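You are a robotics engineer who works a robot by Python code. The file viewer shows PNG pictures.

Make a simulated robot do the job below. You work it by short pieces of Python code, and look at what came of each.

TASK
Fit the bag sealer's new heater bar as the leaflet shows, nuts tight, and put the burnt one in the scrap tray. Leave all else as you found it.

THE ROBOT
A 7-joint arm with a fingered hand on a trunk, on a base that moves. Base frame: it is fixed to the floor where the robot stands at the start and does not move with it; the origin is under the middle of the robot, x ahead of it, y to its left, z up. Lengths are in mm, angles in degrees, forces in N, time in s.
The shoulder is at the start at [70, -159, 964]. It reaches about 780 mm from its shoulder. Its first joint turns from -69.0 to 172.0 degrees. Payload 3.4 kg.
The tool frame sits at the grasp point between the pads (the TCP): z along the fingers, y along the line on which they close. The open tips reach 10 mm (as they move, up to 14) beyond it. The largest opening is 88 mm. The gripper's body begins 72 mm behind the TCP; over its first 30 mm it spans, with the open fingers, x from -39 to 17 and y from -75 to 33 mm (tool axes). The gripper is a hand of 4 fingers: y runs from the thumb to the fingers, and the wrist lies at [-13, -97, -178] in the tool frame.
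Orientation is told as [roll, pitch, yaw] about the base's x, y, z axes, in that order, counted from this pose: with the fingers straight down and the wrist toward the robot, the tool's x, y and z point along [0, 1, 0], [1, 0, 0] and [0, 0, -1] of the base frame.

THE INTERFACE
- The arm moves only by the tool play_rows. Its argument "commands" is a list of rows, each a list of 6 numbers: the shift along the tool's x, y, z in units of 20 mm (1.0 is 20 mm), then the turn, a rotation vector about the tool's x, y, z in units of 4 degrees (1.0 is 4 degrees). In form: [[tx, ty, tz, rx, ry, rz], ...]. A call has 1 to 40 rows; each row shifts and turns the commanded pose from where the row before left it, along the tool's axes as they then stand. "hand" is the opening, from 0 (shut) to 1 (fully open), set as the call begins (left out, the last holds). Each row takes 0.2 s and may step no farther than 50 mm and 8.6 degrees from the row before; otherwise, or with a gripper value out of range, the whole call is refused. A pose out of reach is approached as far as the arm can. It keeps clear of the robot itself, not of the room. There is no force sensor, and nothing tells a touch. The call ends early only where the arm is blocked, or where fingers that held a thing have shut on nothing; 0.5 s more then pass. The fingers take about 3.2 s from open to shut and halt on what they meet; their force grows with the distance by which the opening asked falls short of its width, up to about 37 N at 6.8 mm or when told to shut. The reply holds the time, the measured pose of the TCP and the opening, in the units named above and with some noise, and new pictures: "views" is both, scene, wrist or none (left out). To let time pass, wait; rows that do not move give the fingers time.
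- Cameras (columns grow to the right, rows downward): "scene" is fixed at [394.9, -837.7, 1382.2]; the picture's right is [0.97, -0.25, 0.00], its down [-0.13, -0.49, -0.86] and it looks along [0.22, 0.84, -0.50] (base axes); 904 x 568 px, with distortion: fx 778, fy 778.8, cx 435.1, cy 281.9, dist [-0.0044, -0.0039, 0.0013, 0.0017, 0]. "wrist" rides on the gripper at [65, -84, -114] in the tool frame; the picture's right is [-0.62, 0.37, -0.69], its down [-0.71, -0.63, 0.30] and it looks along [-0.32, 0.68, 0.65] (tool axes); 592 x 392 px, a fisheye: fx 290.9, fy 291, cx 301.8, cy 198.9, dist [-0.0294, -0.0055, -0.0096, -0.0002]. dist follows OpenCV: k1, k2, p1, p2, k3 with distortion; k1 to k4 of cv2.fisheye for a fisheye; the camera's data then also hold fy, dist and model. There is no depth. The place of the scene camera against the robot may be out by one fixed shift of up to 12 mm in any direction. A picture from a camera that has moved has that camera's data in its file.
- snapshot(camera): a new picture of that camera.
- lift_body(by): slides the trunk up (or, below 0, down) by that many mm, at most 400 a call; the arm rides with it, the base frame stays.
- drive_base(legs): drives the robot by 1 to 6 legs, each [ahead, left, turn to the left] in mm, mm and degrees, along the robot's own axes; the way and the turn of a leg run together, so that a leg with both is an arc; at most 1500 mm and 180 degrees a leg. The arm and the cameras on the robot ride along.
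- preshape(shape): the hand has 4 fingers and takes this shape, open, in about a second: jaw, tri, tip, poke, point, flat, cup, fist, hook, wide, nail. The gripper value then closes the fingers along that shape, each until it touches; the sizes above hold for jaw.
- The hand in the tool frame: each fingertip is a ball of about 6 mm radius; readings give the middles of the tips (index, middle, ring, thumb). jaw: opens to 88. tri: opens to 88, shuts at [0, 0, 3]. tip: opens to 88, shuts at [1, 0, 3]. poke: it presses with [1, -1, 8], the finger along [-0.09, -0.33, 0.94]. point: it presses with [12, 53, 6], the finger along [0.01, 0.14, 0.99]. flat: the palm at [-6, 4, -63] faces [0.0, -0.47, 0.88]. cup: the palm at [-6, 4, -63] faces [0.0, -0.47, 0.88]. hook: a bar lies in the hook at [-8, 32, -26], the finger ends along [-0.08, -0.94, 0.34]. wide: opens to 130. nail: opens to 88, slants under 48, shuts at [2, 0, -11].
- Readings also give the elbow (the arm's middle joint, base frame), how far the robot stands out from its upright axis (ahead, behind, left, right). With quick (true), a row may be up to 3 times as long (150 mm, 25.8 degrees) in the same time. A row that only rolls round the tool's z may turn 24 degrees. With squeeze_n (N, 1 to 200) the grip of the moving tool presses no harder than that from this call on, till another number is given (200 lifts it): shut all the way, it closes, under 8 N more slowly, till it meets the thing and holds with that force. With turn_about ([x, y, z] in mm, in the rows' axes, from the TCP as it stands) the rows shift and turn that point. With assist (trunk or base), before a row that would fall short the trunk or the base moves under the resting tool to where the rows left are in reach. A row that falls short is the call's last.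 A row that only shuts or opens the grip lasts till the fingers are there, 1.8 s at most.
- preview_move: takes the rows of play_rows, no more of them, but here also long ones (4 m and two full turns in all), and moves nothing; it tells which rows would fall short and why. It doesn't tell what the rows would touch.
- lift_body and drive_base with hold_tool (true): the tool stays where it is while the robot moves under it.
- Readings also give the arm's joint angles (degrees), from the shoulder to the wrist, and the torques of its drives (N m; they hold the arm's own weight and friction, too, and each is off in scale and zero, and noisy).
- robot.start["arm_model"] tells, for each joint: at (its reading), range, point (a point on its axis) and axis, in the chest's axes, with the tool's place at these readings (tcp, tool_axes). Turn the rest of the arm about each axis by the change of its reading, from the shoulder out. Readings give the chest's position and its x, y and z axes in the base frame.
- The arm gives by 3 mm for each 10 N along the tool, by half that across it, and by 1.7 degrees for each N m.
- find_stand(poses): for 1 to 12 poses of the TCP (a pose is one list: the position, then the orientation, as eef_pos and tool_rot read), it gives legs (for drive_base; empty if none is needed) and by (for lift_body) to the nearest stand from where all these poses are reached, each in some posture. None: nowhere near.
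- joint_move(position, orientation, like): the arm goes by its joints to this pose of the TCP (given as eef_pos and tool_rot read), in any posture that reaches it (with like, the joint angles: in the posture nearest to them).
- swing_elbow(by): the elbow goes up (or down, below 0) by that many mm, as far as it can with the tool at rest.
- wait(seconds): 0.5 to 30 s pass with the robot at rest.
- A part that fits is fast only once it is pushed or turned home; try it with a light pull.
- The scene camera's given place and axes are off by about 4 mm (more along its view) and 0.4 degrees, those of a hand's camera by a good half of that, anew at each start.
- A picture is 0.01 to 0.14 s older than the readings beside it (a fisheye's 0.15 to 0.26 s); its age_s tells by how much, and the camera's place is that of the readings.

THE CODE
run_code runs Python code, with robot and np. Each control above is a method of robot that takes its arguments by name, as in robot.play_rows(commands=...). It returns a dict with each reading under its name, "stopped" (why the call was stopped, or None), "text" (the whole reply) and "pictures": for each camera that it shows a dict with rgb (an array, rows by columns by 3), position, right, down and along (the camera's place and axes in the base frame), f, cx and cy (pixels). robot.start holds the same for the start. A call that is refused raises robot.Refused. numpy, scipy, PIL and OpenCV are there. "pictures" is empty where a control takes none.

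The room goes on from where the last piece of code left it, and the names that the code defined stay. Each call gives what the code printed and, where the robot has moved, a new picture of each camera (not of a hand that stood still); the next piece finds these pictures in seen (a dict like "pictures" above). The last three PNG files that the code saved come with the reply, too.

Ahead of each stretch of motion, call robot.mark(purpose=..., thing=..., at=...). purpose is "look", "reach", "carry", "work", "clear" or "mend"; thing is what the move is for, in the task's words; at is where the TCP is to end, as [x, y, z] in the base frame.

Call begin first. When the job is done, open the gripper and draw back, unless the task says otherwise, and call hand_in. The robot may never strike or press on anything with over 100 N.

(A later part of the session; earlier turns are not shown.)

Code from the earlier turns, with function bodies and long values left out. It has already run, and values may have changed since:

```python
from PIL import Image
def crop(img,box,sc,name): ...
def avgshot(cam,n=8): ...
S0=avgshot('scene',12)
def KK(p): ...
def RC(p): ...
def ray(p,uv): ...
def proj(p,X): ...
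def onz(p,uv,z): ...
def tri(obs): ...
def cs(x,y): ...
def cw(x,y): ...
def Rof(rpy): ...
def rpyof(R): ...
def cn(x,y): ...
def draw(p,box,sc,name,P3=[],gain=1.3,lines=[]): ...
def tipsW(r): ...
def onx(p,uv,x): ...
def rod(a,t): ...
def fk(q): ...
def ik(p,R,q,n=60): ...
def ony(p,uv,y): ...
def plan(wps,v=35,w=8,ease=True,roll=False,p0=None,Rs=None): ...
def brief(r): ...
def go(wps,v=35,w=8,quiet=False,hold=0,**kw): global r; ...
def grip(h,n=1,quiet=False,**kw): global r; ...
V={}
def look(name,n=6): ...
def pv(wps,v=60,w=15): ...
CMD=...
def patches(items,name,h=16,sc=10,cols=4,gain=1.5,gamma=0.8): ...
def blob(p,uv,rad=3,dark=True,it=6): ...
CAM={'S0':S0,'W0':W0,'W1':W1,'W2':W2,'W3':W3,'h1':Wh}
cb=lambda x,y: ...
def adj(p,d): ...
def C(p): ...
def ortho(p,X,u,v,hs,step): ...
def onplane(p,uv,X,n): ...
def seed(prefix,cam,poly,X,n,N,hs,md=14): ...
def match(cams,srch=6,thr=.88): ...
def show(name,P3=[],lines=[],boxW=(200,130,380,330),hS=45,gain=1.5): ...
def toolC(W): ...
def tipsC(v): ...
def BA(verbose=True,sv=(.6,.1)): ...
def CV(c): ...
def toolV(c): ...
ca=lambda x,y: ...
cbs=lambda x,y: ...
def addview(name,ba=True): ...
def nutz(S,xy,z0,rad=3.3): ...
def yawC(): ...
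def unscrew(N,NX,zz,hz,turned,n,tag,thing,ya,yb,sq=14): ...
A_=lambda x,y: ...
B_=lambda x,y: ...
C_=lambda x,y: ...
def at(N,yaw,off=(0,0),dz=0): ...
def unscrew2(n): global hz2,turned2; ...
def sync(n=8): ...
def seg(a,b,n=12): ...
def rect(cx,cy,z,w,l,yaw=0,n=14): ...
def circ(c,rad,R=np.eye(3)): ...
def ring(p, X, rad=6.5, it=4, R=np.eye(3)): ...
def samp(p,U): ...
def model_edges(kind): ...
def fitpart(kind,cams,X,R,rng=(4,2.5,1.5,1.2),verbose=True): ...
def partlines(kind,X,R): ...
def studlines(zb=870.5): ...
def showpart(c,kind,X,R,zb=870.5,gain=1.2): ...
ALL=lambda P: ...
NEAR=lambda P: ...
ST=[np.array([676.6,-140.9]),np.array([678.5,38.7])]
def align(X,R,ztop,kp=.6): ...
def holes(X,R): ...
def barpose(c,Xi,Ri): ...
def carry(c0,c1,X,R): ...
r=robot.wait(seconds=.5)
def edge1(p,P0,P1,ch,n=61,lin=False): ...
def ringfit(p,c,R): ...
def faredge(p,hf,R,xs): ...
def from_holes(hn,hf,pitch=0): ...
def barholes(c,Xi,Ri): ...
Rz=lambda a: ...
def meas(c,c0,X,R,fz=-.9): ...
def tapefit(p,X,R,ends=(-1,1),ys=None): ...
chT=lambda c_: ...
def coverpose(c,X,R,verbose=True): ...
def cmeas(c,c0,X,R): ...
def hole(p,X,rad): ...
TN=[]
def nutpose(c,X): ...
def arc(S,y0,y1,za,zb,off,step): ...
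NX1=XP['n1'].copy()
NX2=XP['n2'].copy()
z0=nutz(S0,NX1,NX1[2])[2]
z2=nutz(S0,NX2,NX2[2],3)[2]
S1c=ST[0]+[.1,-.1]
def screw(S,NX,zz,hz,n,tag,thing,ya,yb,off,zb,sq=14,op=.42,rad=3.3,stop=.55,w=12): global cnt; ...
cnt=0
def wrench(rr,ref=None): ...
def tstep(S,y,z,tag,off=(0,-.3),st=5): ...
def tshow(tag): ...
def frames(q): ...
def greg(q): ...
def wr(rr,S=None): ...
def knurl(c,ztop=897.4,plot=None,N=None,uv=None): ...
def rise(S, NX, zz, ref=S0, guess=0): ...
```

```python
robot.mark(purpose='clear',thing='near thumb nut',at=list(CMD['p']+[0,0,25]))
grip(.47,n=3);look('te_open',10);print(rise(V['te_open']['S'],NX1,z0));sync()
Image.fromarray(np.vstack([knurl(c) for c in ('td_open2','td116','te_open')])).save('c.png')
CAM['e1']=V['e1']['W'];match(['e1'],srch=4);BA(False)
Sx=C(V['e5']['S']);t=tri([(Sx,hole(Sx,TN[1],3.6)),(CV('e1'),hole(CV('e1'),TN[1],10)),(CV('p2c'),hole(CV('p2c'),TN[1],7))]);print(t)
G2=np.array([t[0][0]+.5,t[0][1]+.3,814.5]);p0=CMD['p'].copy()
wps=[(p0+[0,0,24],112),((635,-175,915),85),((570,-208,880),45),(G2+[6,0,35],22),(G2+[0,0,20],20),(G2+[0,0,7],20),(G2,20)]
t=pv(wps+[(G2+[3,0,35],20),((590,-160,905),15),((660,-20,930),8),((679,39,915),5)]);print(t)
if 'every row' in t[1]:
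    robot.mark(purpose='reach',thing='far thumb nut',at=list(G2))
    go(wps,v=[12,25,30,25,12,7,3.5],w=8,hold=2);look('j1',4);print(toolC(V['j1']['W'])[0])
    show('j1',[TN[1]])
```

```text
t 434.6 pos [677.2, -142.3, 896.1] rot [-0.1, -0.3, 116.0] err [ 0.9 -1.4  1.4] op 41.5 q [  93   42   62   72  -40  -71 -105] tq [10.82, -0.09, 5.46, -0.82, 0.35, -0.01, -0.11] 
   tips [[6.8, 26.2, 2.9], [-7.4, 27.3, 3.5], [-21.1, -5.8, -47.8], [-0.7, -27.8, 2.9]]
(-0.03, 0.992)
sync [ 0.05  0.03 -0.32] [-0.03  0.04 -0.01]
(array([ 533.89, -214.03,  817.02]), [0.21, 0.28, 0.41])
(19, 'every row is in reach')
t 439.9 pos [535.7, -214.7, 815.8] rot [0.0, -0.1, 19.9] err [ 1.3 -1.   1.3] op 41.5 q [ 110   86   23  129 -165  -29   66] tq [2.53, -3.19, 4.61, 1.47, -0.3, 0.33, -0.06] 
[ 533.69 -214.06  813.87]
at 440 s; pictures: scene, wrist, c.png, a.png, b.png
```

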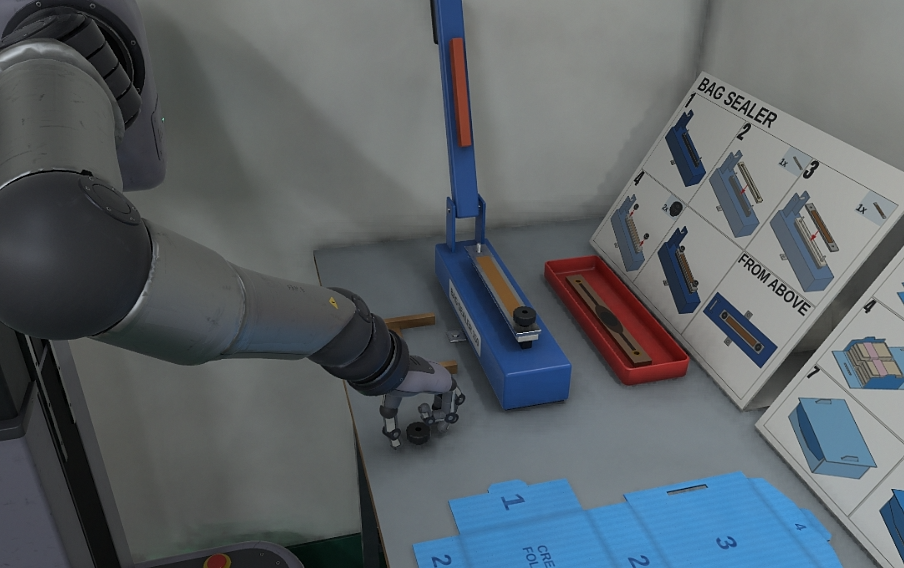

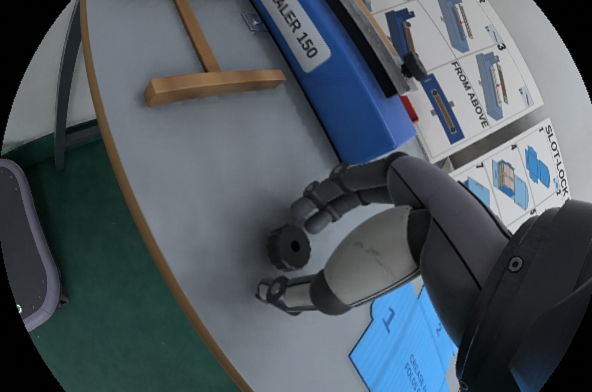

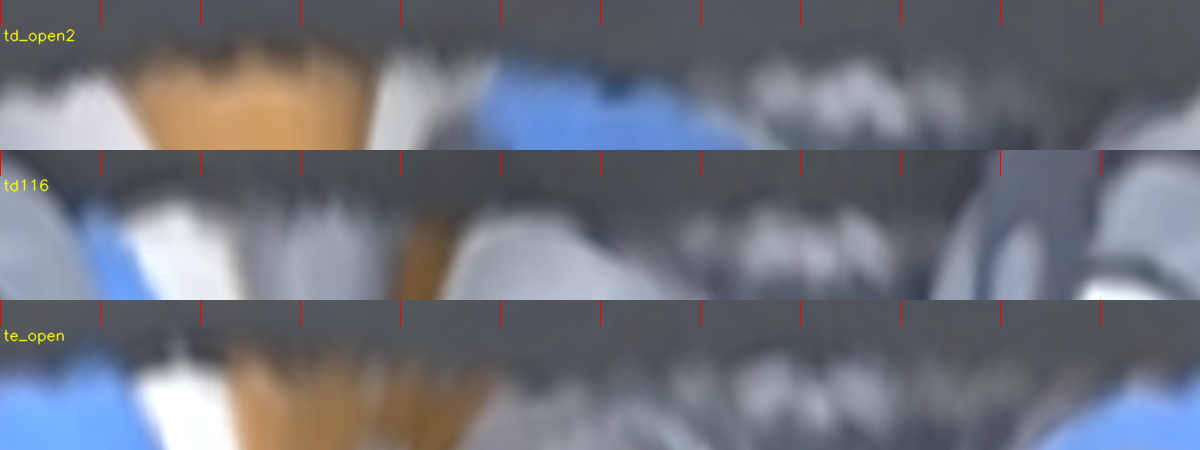

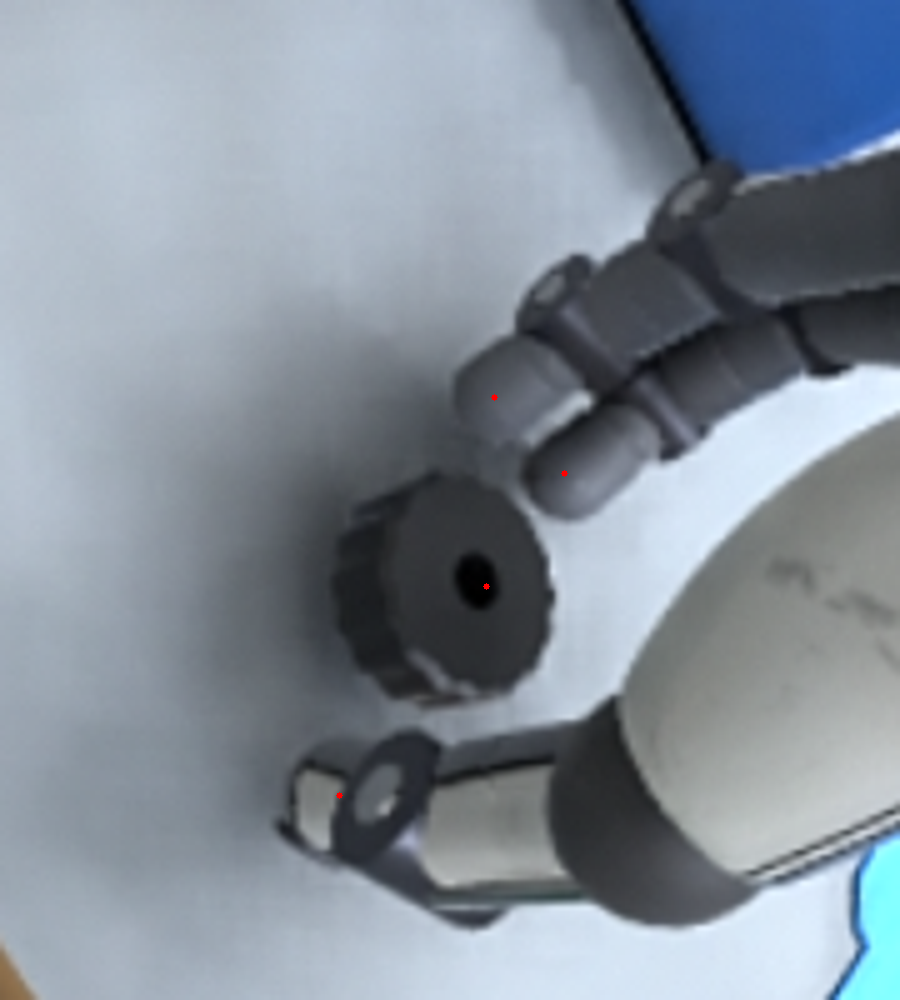

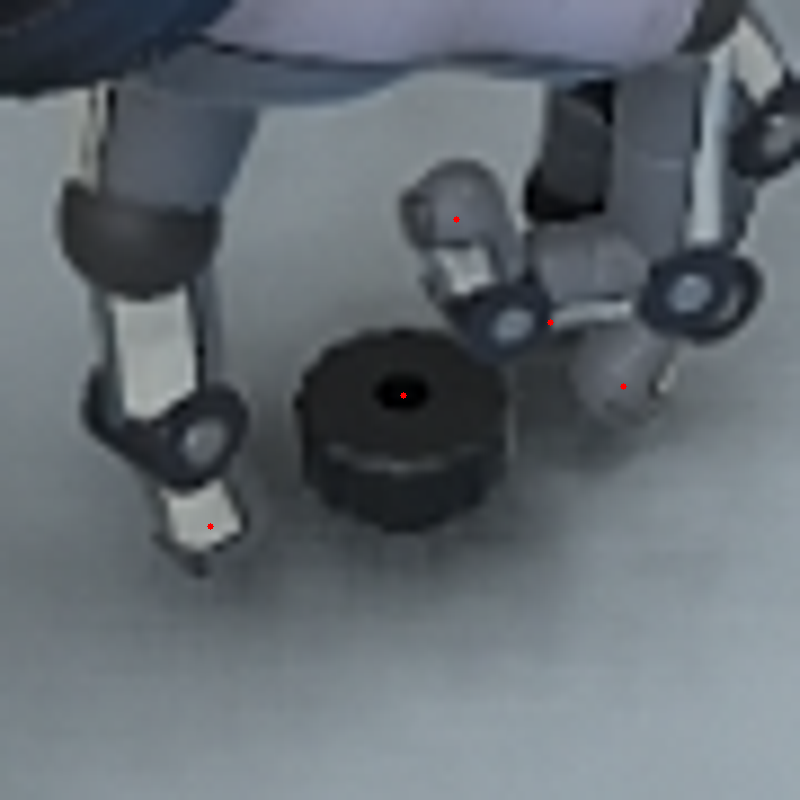

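```python
grip(0,squeeze_n=10);sync()
H2=np.array([ST[1][0]+1.1,ST[1][1]+.1,912.5])
wps=[(G2+[0,0,8],20),(G2+[5,3,40],20),((580,-165,900),16),((635,-70,930),10),(H2+[-10,-18,15],6),(H2+[0,-2,5],5),(H2,5)]
t=pv(wps+[(H2-[0,0,15],5),(H2-[0,0,15],85),(H2-[0,0,15],165),(H2-[0,0,15],85),(H2-[0,0,15],0)]);print(t)
if 'every row' in t[1]:
    robot.mark(purpose='carry',thing='far thumb nut, onto its stud',at=[H2[0],H2[1],899])
    go(wps,v=[4,12,22,30,25,8,2],hold=3);print(r['fingertips'])
    addview('j3');BA(False);sync()
    Xn=nutpose('j3',H2+[0,0,2.5])
```

```text
t 441.8 pos [535.6, -214.8, 815.7] rot [0.0, -0.1, 19.9] err [ 1.2 -1.1  1.2] op 20.3 q [ 110   86   23  129 -165  -29   66] tq [3.23, -3.02, 4.51, 1.92, -0.18, 0.35, -0.12] 
   tips [[7.9, 15.5, 3.2], [-7.2, 15.0, 3.2], [-20.7, -5.7, -52.5], [0.3, -15.4, 2.0]]
sync [-0.13  0.05  0.25] [ 0.1  -0.02 -0.02]
(35, 'every row is in reach')
t 447.8 pos [680.3, 39.5, 912.9] rot [0.0, 0.0, 5.1] err [0.7 0.7 0.4] op 20.0 q [ 103   22   59  108 -129  -59   98] tq [10.75, 0.76, 5.85, -0.46, -0.45, 0.03, -0.02] 
[[7.9, 15.5, 3.2], [-7.2, 15.0, 3.2], [-21.2, -4.2, -54.9], [0.3, -15.4, 2.0]]
sync [0.33 0.62 0.66] [ 0.02  0.01 -0.04]
nut (array([680.29,  39.95, 916.45]), [0.32, 0.32]) off [1.79 1.25] in tool [ 0.44  0.28 -3.12] tool [680.04  39.49 913.33] uw [295.55 244.78]
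at 448 s; pictures: scene, wrist, a.png, b.png
```

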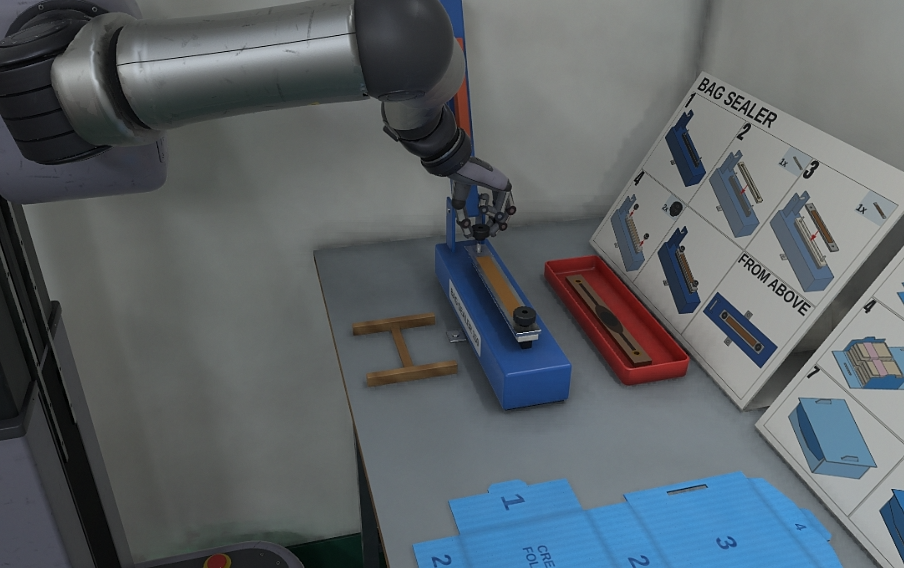

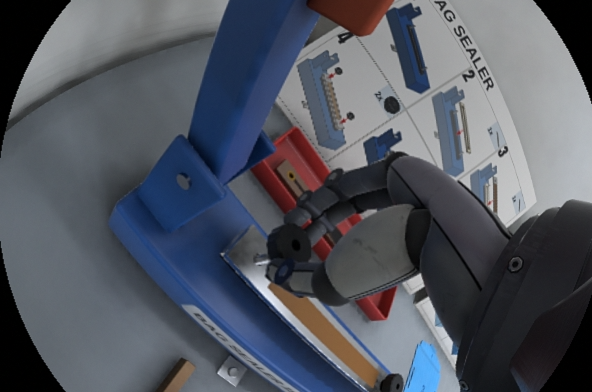

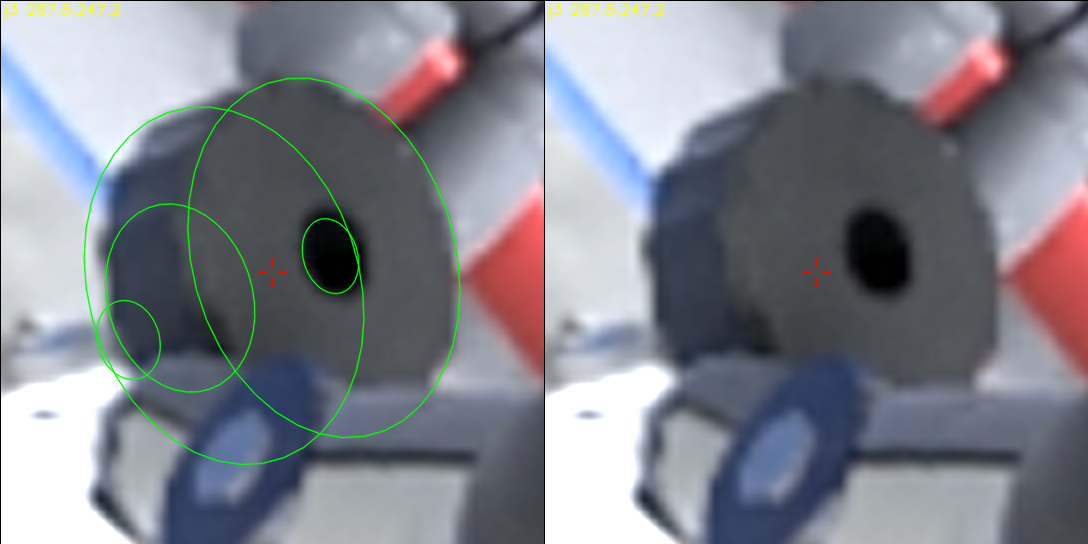

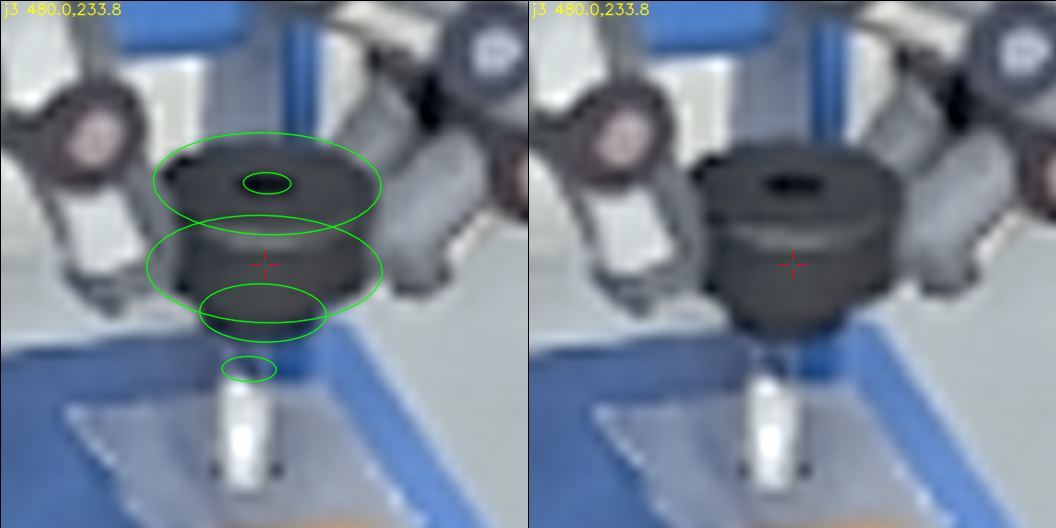

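```python
p0=CMD['p'].copy();Rc=CMD['R'].copy()
go([(p0+[-1.8,-1.0,-2],Rc),(p0+[-1.8,-1.0,-4.5],Rc)],v=[3,1.5],hold=3)
addview('j4');BA(False);Xn=nutpose('j4',Xn-[1.8,1,4.5])
d=ST[1]-Xn[:2]
if np.linalg.norm(d)<1.0:
    p0=CMD['p'].copy();go([(p0+[*(d*.6),-1],Rc),(p0+[*(d*.6),-5],Rc)],v=1.25,hold=3)
    addview('j5');BA(False);Xn=nutpose('j5',Xn-[0,0,5]);print(wr(r))
    if Xn[2]<908:
        p0=CMD['p'].copy();dxy=(ST[1]-Xn[:2])*.7
        go([(p0+[*dxy,900.7-Xn[2]],Rc)],v=1.5,hold=3)
        addview('j6');BA(False);Xn=nutpose('j6',np.array([*ST[1],901.5]));print(wr(r))
```

```text
t 449.1 pos [676.9, 36.9, 909.0] rot [0.1, 0.0, 5.1] err [-1.2 -1.5  0.3] op 20.0 q [ 102   22   58  108 -130  -59   99] tq [10.63, 0.77, 5.83, -0.6, -0.43, 0.01, -0.05] 
nut (array([678.42,  39.3 , 911.23]), [0.27, 0.27]) off [-0.08  0.6 ] in tool [-0.01  0.93 -2.37] tool [677.48  39.23 908.86] uw [295.53 244.79]
t 450.9 pos [677.5, 39.9, 904.3] rot [0.1, 0.0, 5.1] err [-0.7  1.8  0.6] op 20.0 q [ 102   22   58  108 -131  -59   99] tq [9.97, 0.11, 5.68, -0.49, -0.33, 0.12, -0.12] 
nut (array([677.74,  38.42, 906.6 ]), [0.05, 0.05]) off [-0.76 -0.28] in tool [-0.3   0.65 -2.86] tool [677.07  38.66 903.75] uw [295.99 245.62]
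('F', array([-0.7, -0.3,  0.4]), 'Mz', np.float64(0.04), '+-', np.float64(0.08))
t 452.9 pos [679.1, 39.1, 899.7] rot [0.0, 0.0, 5.3] err [0.4 0.8 1.9] op 18.1 q [ 101   22   57  107 -132  -59   99] tq [8.98, 0.67, 4.6, -0.26, -0.14, 0.08, -0.09] 
nut (array([678.25,  38.55, 902.02]), [0.11, 0.11]) off [-0.25 -0.15] in tool [-0.46  0.53 -2.93] tool [677.68  38.97 899.1 ] uw [296.27 245.87]
('F', array([-1. , -1.4, -2.1]), 'Mz', np.float64(0.06), '+-', np.float64(0.08))
at 453 s; pictures: scene, wrist, a.png, b.png
```

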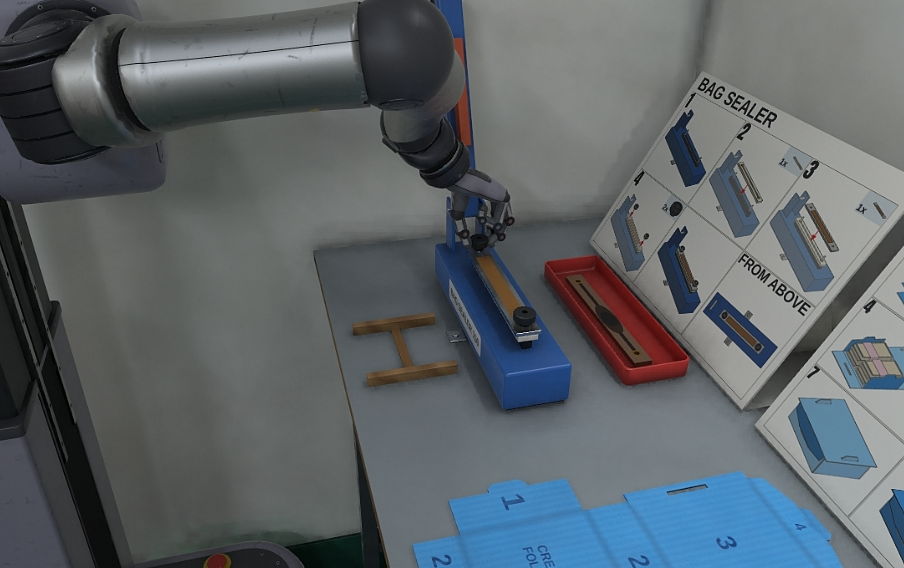

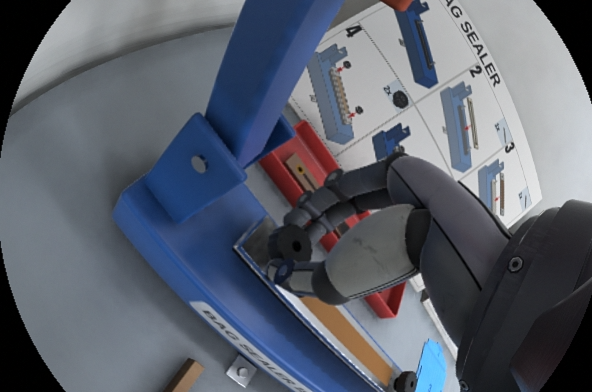

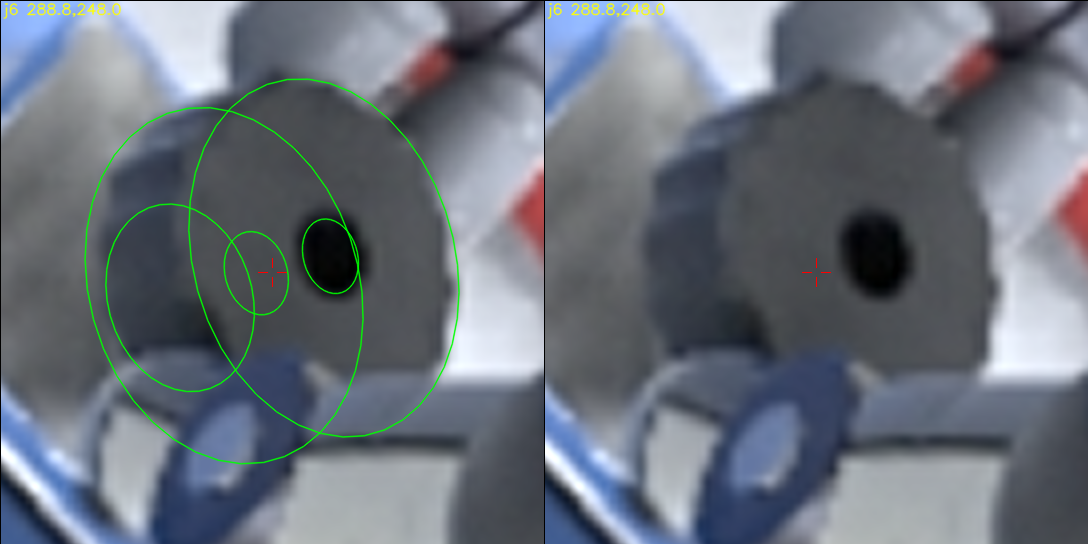

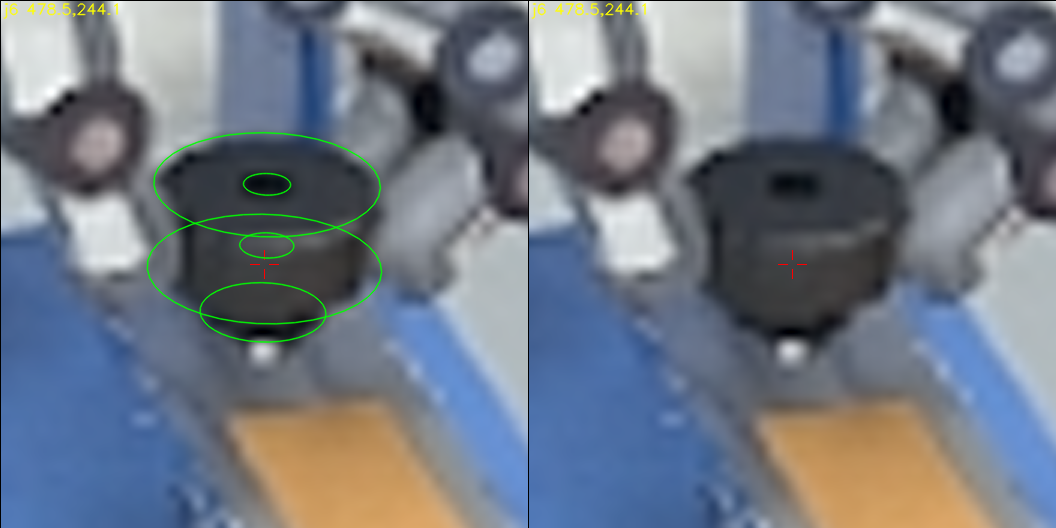

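```python
S2c=np.array([678.3,38.8]);off2=(.5,-.5)
robot.mark(purpose='clear',thing='far thumb nut',at=[*S2c,920])
grip(.45,quiet=True);look('j7',6);print(nutz(V['j7']['S'],NX2,z2+4.5,3)[2]-z2);sync()
go([([*S2c,921],5)],v=8)
r=robot.preshape(shape='tip');sync()
robot.mark(purpose='reach',thing='far thumb nut',at=[*S2c,899])
wps=arc(S2c,5,32,921,899.5,off2,2.7)+arc(S2c,32,165,899.5,899.2,off2,14)
t=pv(wps+arc(S2c,165,0,899,898,off2,14),w=17);print(t)
if 'every row' in t[1]:
    go(wps,w=17,hand=.41,hold=1);print(r['fingertips']);look('j8',6);sync()
    hz2=nutz(V['j8']['S'],NX2,z2+4.5,3)[2]-z2;print(hz2,rise(V['j8']['S'],NX2,z2,guess=4.3))
    u=proj(C(S0),NX2-[0,0,2])[0];cs_=['j7','j8']
    patches([(c,V[c]['S'],u) for c in cs_]+[(c,V[c]['W'],(293,250)) for c in cs_],'a.png',h=36,sc=6,gain=2,cols=len(cs_))
```

```text
4.16922384970826
sync [-0.06 -0.33 -0.82] [ 0.02  0.02 -0.03]
t 455.7 pos [677.5, 37.4, 921.2] rot [0.1, 0.1, 5.1] err [-0.8 -1.4  0.2] op 39.2 q [ 104   23   58  109 -128  -60   98] tq [10.42, 0.64, 5.82, -0.69, -0.28, 0.05, -0.16] 
sync [-0.27  0.16  0.18] [ 0.05 -0.01 -0.05]
(32, 'every row is in reach')
t 461.7 pos [677.4, 39.9, 899.3] rot [0.0, -0.5, 165.0] err [-0.5  0.5  0.1] op 35.8 q [  83   -1   74   36  -53 -100 -130] tq [12.32, -0.92, 3.78, -0.94, 0.23, -0.25, -0.14] 
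[[-0.3, 24.4, 3.1], [-7.0, -2.3, -39.1], [-21.2, -6.4, -47.5], [-0.2, -24.4, 3.0]]
sync [ 0.33 -0.54  0.46] [ 0.02  0.   -0.02]
4.185867698497532 (4.07, 0.975)
at 462 s; pictures: scene, wrist, a.png
```

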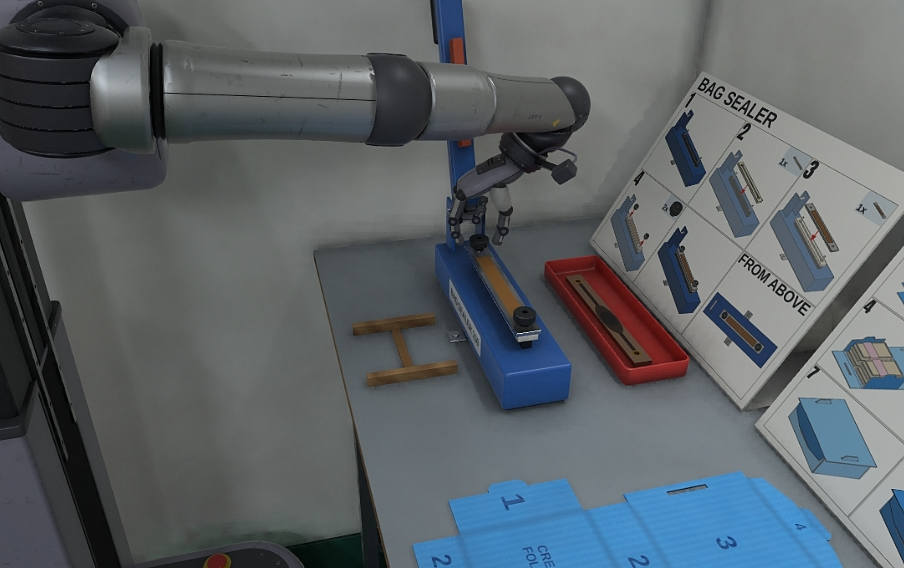

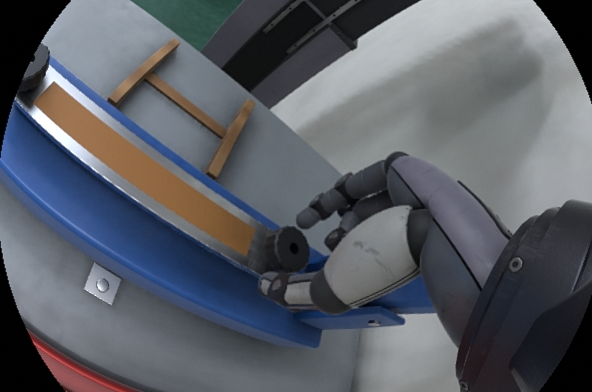

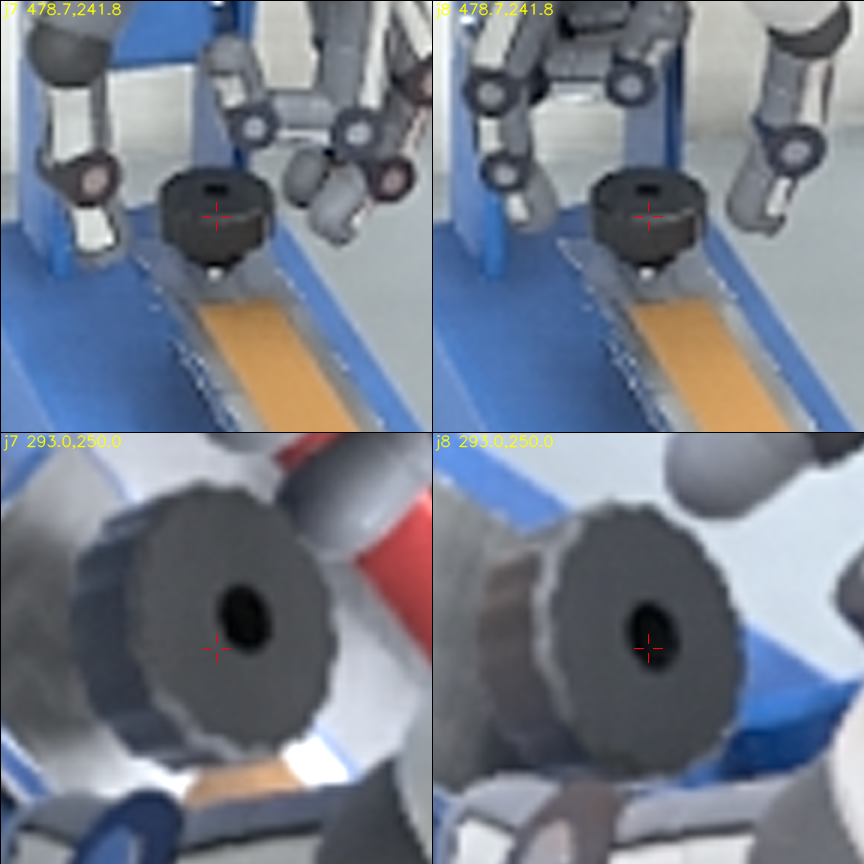

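```python
def screw2(hz,n,stop=.5,press=0,sq=12):
    global cnt
    zb=895.0
    for k in range(n):
        robot.mark(purpose='work',thing='screw the far thumb nut down',at=[*S2c,zb+hz-.5])
        if r['opening']<30: grip(.41,quiet=True);sync()
        back=arc(S2c,yawC(),165,CMD['p'][2],zb+hz,off2,15) if abs(yawC()-165)>2 else []
        fwd=arc(S2c,165,0,zb+hz-press,zb+hz-.6-press,off2,12)
        t=pv(back+fwd,w=17)
        if 'every row' not in t[1]: print(t);break
        if back:
            go(back,w=17,quiet=True)
            if r['stopped']: break
        grip(0,squeeze_n=sq,quiet=True)
        go(fwd,w=17);cnt+=1;nm='sb'+str(cnt);look(nm,4)
        h=rise(V[nm]['S'],NX2,z2,guess=hz-.4)[0];ft=r['fingertips'];print(nm,'rise',h,round(nutz(V[nm]['S'],NX2,z2+hz-.5,3)[2]-z2,2),ft[0],ft[3],*wr(r,ST[1]))
        d=hz-h;hz=h
        if r['stopped'] or abs(ft[3][0])>4.5 or ft[3][1]>-12 or d<.15 or hz<stop: break
    cs_=[c for c in V if c.startswith('sb')][-4:];u=proj(C(S0),NX2-[0,0,5])[0]
    patches([(c,V[c]['S'],u) for c in cs_]+[(c,V[c]['W'],(293,250)) for c in cs_],'a.png',h=30,sc=5,gain=2,cols=len(cs_))
    return hz
cnt=0;hz2=screw2(4.1,2,press=.5)
```

```text
t 467.1 pos [678.3, 37.5, 898.8] rot [0.2, -0.3, 0.0] err [-0.5 -0.8  0.8] op 19.4 q [ 102   20   56  107 -130  -61  105] tq [9.17, -1.73, 6.48, 0.25, -0.04, 0.63, 0.02] 
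sb1 rise 3.53 3.6 [0.8, 15.7, 4.5] [2.1, -17.6, 2.1] F [-1.9  3.8 -0.2] Mz -0.2 +- 0.09
sync [-0.26  0.31  0.64] [-0.05 -0.03 -0.08]
t 477.2 pos [678.8, 40.9, 896.9] rot [0.2, 0.3, -0.1] err [ 0.   2.6 -0.5] op 19.3 q [ 100   20   58  106 -131  -62  104] tq [10.54, 1.67, 5.02, -0.93, 0.01, -1.13, -0.19] 
sb2 rise 3.14 3.2 [0.1, 14.9, 2.9] [2.6, -15.5, 1.9] F [-2.7 -4.8  4.2] Mz -0.25 +- 0.09
at 477 s; pictures: scene, wrist, a.png
```

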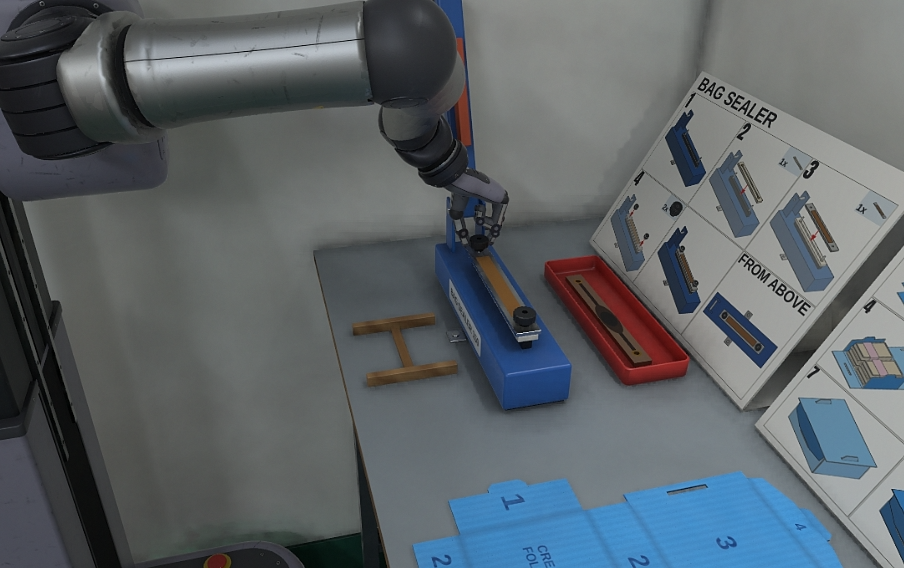

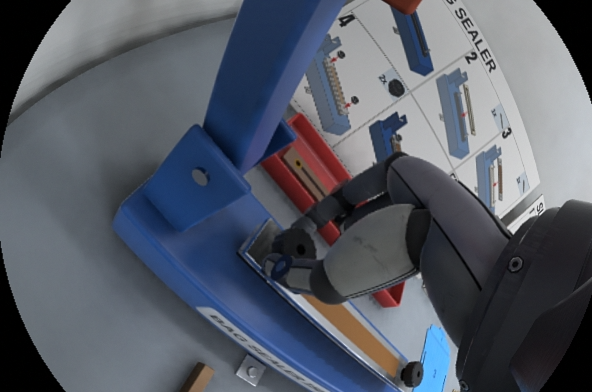

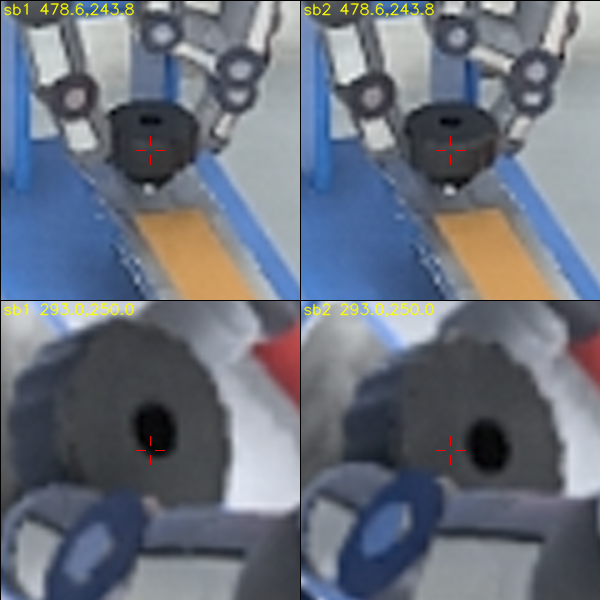

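```python
off2=(1.0,-.5)
hz2=screw2(hz2,6,stop=.5,press=-.4,sq=9)
```

```text
sync [0.74 0.34 0.97] [ 0.01  0.02 -0.23]
t 488.1 pos [679.6, 36.8, 897.3] rot [0.1, -0.1, 0.1] err [ 0.8 -1.  -0.6] op 18.0 q [122  -1  32 106  58  38 -53] tq [10.44, 2.23, 3.64, -2.04, -0.28, 0.5, -0.09] 
sb3 rise 2.69 2.78 [0.3, 14.1, 4.1] [0.0, -18.0, 2.3] F [-2.7 -0.5  3.5] Mz -0.03 +- 0.07
sync [ 0.45 -0.34  0.88] [ 0.05 -0.09  0.1 ]
t 497.5 pos [679.5, 36.7, 896.2] rot [0.2, 0.2, -0.1] err [ 0.7 -1.1 -1.3] op 20.5 q [123  -3  30 107  58  36 -52] tq [9.95, 0.67, 4.54, -2.13, -0.15, -0.04, 0.03] 
sb4 rise 2.2 2.26 [-0.6, 15.2, 3.4] [0.6, -17.3, 3.4] F [-2.4  2.8  2.2] Mz -0.19 +- 0.07
sync [-0.03 -0.41  0.61] [-0.05 -0.07 -0.09]
t 506.8 pos [680.9, 37.6, 897.1] rot [0.0, 0.1, 0.2] err [ 2.1 -0.2  0.1] op 17.8 q [124  -4  29 106  58  35 -51] tq [10.81, 1.4, 3.56, -2.43, -0.09, 0.38, -0.08] 
sb5 rise 1.76 1.88 [0.3, 14.6, 4.1] [1.5, -17.9, 2.7] F [-2.6  0.5  4.6] Mz -0.16 +- 0.07
sync [-0.61  0.11  0.55] [ 0.   -0.02 -0.11]
t 516.5 pos [679.2, 36.3, 896.7] rot [0.2, 0.2, -0.2] err [ 0.4 -1.5  0.1] op 19.7 q [125  -7  27 106  58  33 -48] tq [10.65, 1.44, 3.62, -2.36, -0.16, 0.23, -0.05] 
sb6 rise 1.29 1.32 [0.1, 15.2, 3.2] [-1.1, -17.1, 1.6] F [-3.2  1.2  4.6] Mz -0.11 +- 0.07
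sync [ 0.01 -0.1  -0.19] [ 0.01 -0.02 -0.16]
t 526.2 pos [680.5, 36.3, 895.9] rot [0.2, 0.1, 0.0] err [ 1.7 -1.5 -0.2] op 19.9 q [126 -10  25 106  58  30 -45] tq [10.44, 1.77, 2.42, -3.14, -0.18, 0.2, -0.07] 
sb7 rise 0.9 0.9 [0.3, 15.6, 2.7] [-0.3, -17.3, 2.0] F [0.  0.6 2.3] Mz 0.04 +- 0.07
sync [ 0.57 -0.4   0.8 ] [ 0.1   0.05 -0.05]
t 536.1 pos [678.9, 37.2, 895.6] rot [0.1, 0.1, -0.1] err [ 0.1 -0.6 -0.1] op 20.2 q [127 -11  24 106  58  29 -43] tq [10.38, 1.91, 2.96, -3.05, -0.21, 0.04, -0.07] 
sb8 rise 0.4 0.53 [0.8, 15.3, 3.1] [0.3, -18.9, 2.5] F [-1.1  1.7  3.2] Mz 0.04 +- 0.07
at 536 s; pictures: scene, wrist, a.png
```

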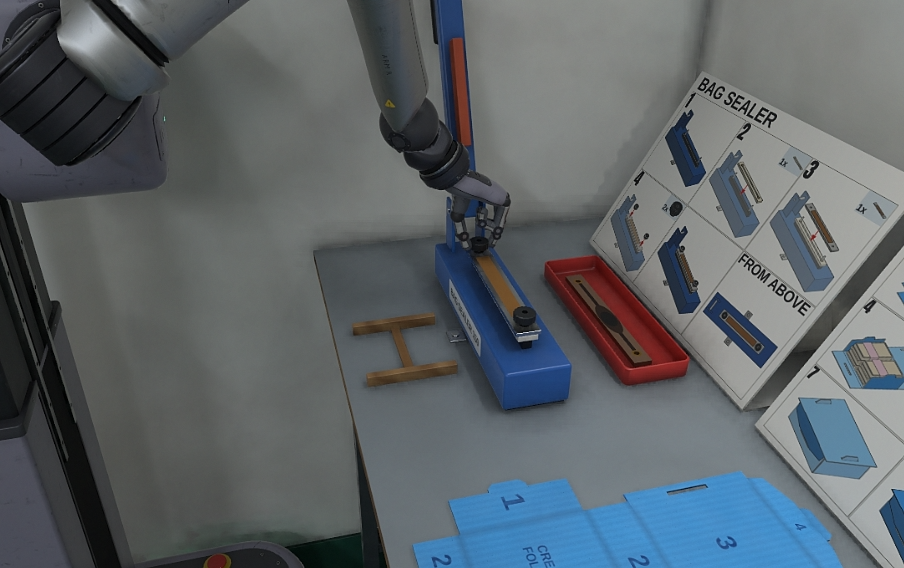

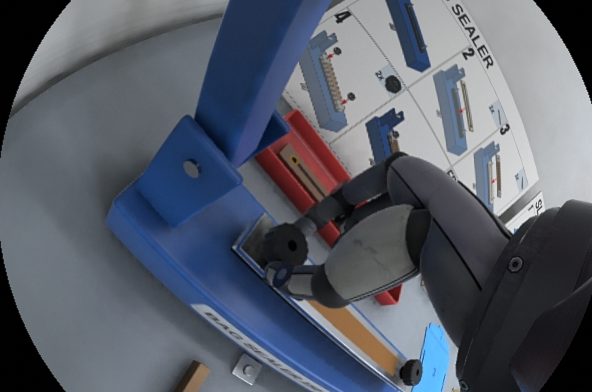

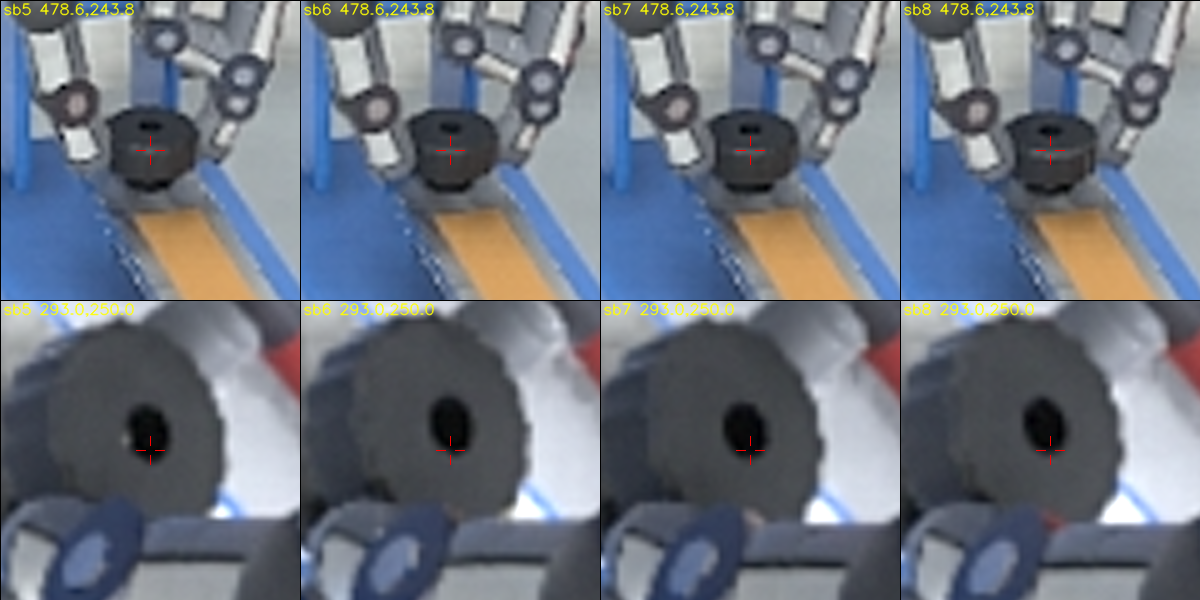

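```python
off2=(.6,-.5)
hz2=screw2(hz2,1,stop=-1,press=-.4,sq=11)
robot.mark(purpose='work',thing='tighten the far thumb nut',at=[*S2c,895])
grip(.41,quiet=True);sync();look('tf_open',8);print(rise(V['tf_open']['S'],NX2,z2))
go(arc(S2c,yawC(),165,CMD['p'][2],894.8,off2,15),w=17,hold=1);look('tf_open2',8);print(wr(r,ST[1]),rise(V['tf_open2']['S'],NX2,z2))
grip(0,squeeze_n=20);look('tf165',6);print(wr(r,ST[1]))
for y in (145,125,110):
    tstep(S2c,y,894.7,'tf',off=off2,st=5);w_=wr(r,ST[1]);print('    ',w_,rise(V['tf%d'%y]['S'],NX2,z2))
    if abs(r['fingertips'][3][0])>4.5 or np.linalg.norm(w_[1])>9 or w_[3]<-.5: break
tshow('tf')
Image.fromarray(np.vstack([knurl(c) for c in V if c[:2] in('tf',)])).save('b.png')
```

```text
sync [-0.3   0.22  0.64] [-0.11  0.01 -0.13]
t 545.7 pos [679.5, 36.9, 896.1] rot [-0.1, -0.1, 0.0] err [ 0.7 -1.3  0.9] op 19.6 q [127 -12  24 106  57  28 -42] tq [9.99, 2.83, 1.38, -3.17, -0.09, 0.9, -0.09] 
sb9 rise -0.08 0.0 [-0.3, 15.3, 3.5] [1.5, -17.4, 2.5] F [ 0.3 -0.1  1.4] Mz -0.2 +- 0.07
sync [0.87 0.19 0.41] [ 0.12 -0.04 -0.12]
(0.01, 0.981)
t 550.4 pos [677.5, 37.8, 893.7] rot [0.2, -0.1, 164.9] err [-0.5 -1.7 -1.1] op 35.9 q [  91   -5   45   36  -25  -94 -138] tq [13.03, 0.48, 2.99, -2.57, 0.25, -0.13, -0.09] 
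('F', array([-0.1,  0. ,  0.7]), 'Mz', np.float64(-0.05), '+-', np.float64(0.07)) (0.09, 0.942)
t 552.1 pos [678.1, 37.2, 894.2] rot [0.1, -0.2, 165.0] err [ 0.1 -2.3 -0.6] op 18.1 q [  91   -5   45   35  -24  -94 -138] tq [12.97, -0.15, 3.46, -2.33, 0.51, 0.12, -0.15] 
   tips [[0.2, 16.1, 3.6], [-7.6, -2.7, -47.0], [-20.4, -6.1, -51.5], [0.0, -17.3, 2.4]]
('F', array([-0. ,  1.8,  0.2]), 'Mz', np.float64(-0.05), '+-', np.float64(0.07))
t 554.0 pos [678.0, 37.5, 892.7] rot [0.2, 0.1, 145.2] err [-0.2 -2.1 -2. ] op 19.4 q [  95    3   46   49  -19  -79 -122] tq [13.12, 0.18, 4.12, -3.43, 0.33, 0.08, -0.12] 
     [[-0.1, 15.3, 2.5], [-6.9, -2.4, -48.3], [-20.7, -2.6, -55.3], [-0.1, -15.9, 1.6]]
     ('F', array([2.1, 0.5, 1.2]), 'Mz', np.float64(0.02), '+-', np.float64(0.08)) (-0.05, 0.866)
t 555.5 pos [678.3, 37.9, 892.9] rot [0.3, -0.1, 125.2] err [-0.2 -1.7 -1.8] op 19.2 q [ 100   10   44   62  -15  -63 -108] tq [12.85, 0.55, 4.37, -3.12, 0.27, 0.17, -0.05] 
     [[1.8, 15.3, 3.1], [-6.9, -2.4, -48.3], [-20.7, -2.6, -55.3], [-0.1, -15.9, 1.6]]
     ('F', array([ 1.5, -0.3,  1. ]), 'Mz', np.float64(-0.06), '+-', np.float64(0.09)) (-0.14, 0.954)
t 556.8 pos [677.7, 37.6, 892.9] rot [0.3, -0.1, 110.6] err [-1.  -1.9 -1.8] op 18.1 q [103  14  42  72 -12 -50 -98] tq [13.41, 1.79, 4.25, -3.33, 0.18, 0.54, -0.01] 
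     [[-0.4, 14.8, 2.8], [-6.9, -2.4, -48.3], [-20.7, -2.6, -55.3], [-0.1, -15.9, 1.6]]
     ('F', array([ 1.3, -2.1,  1.9]), 'Mz', np.float64(-0.32), '+-', np.float64(0.1)) (-0.06, 0.645)
at 557 s; pictures: scene, wrist, a.png, b.png
```

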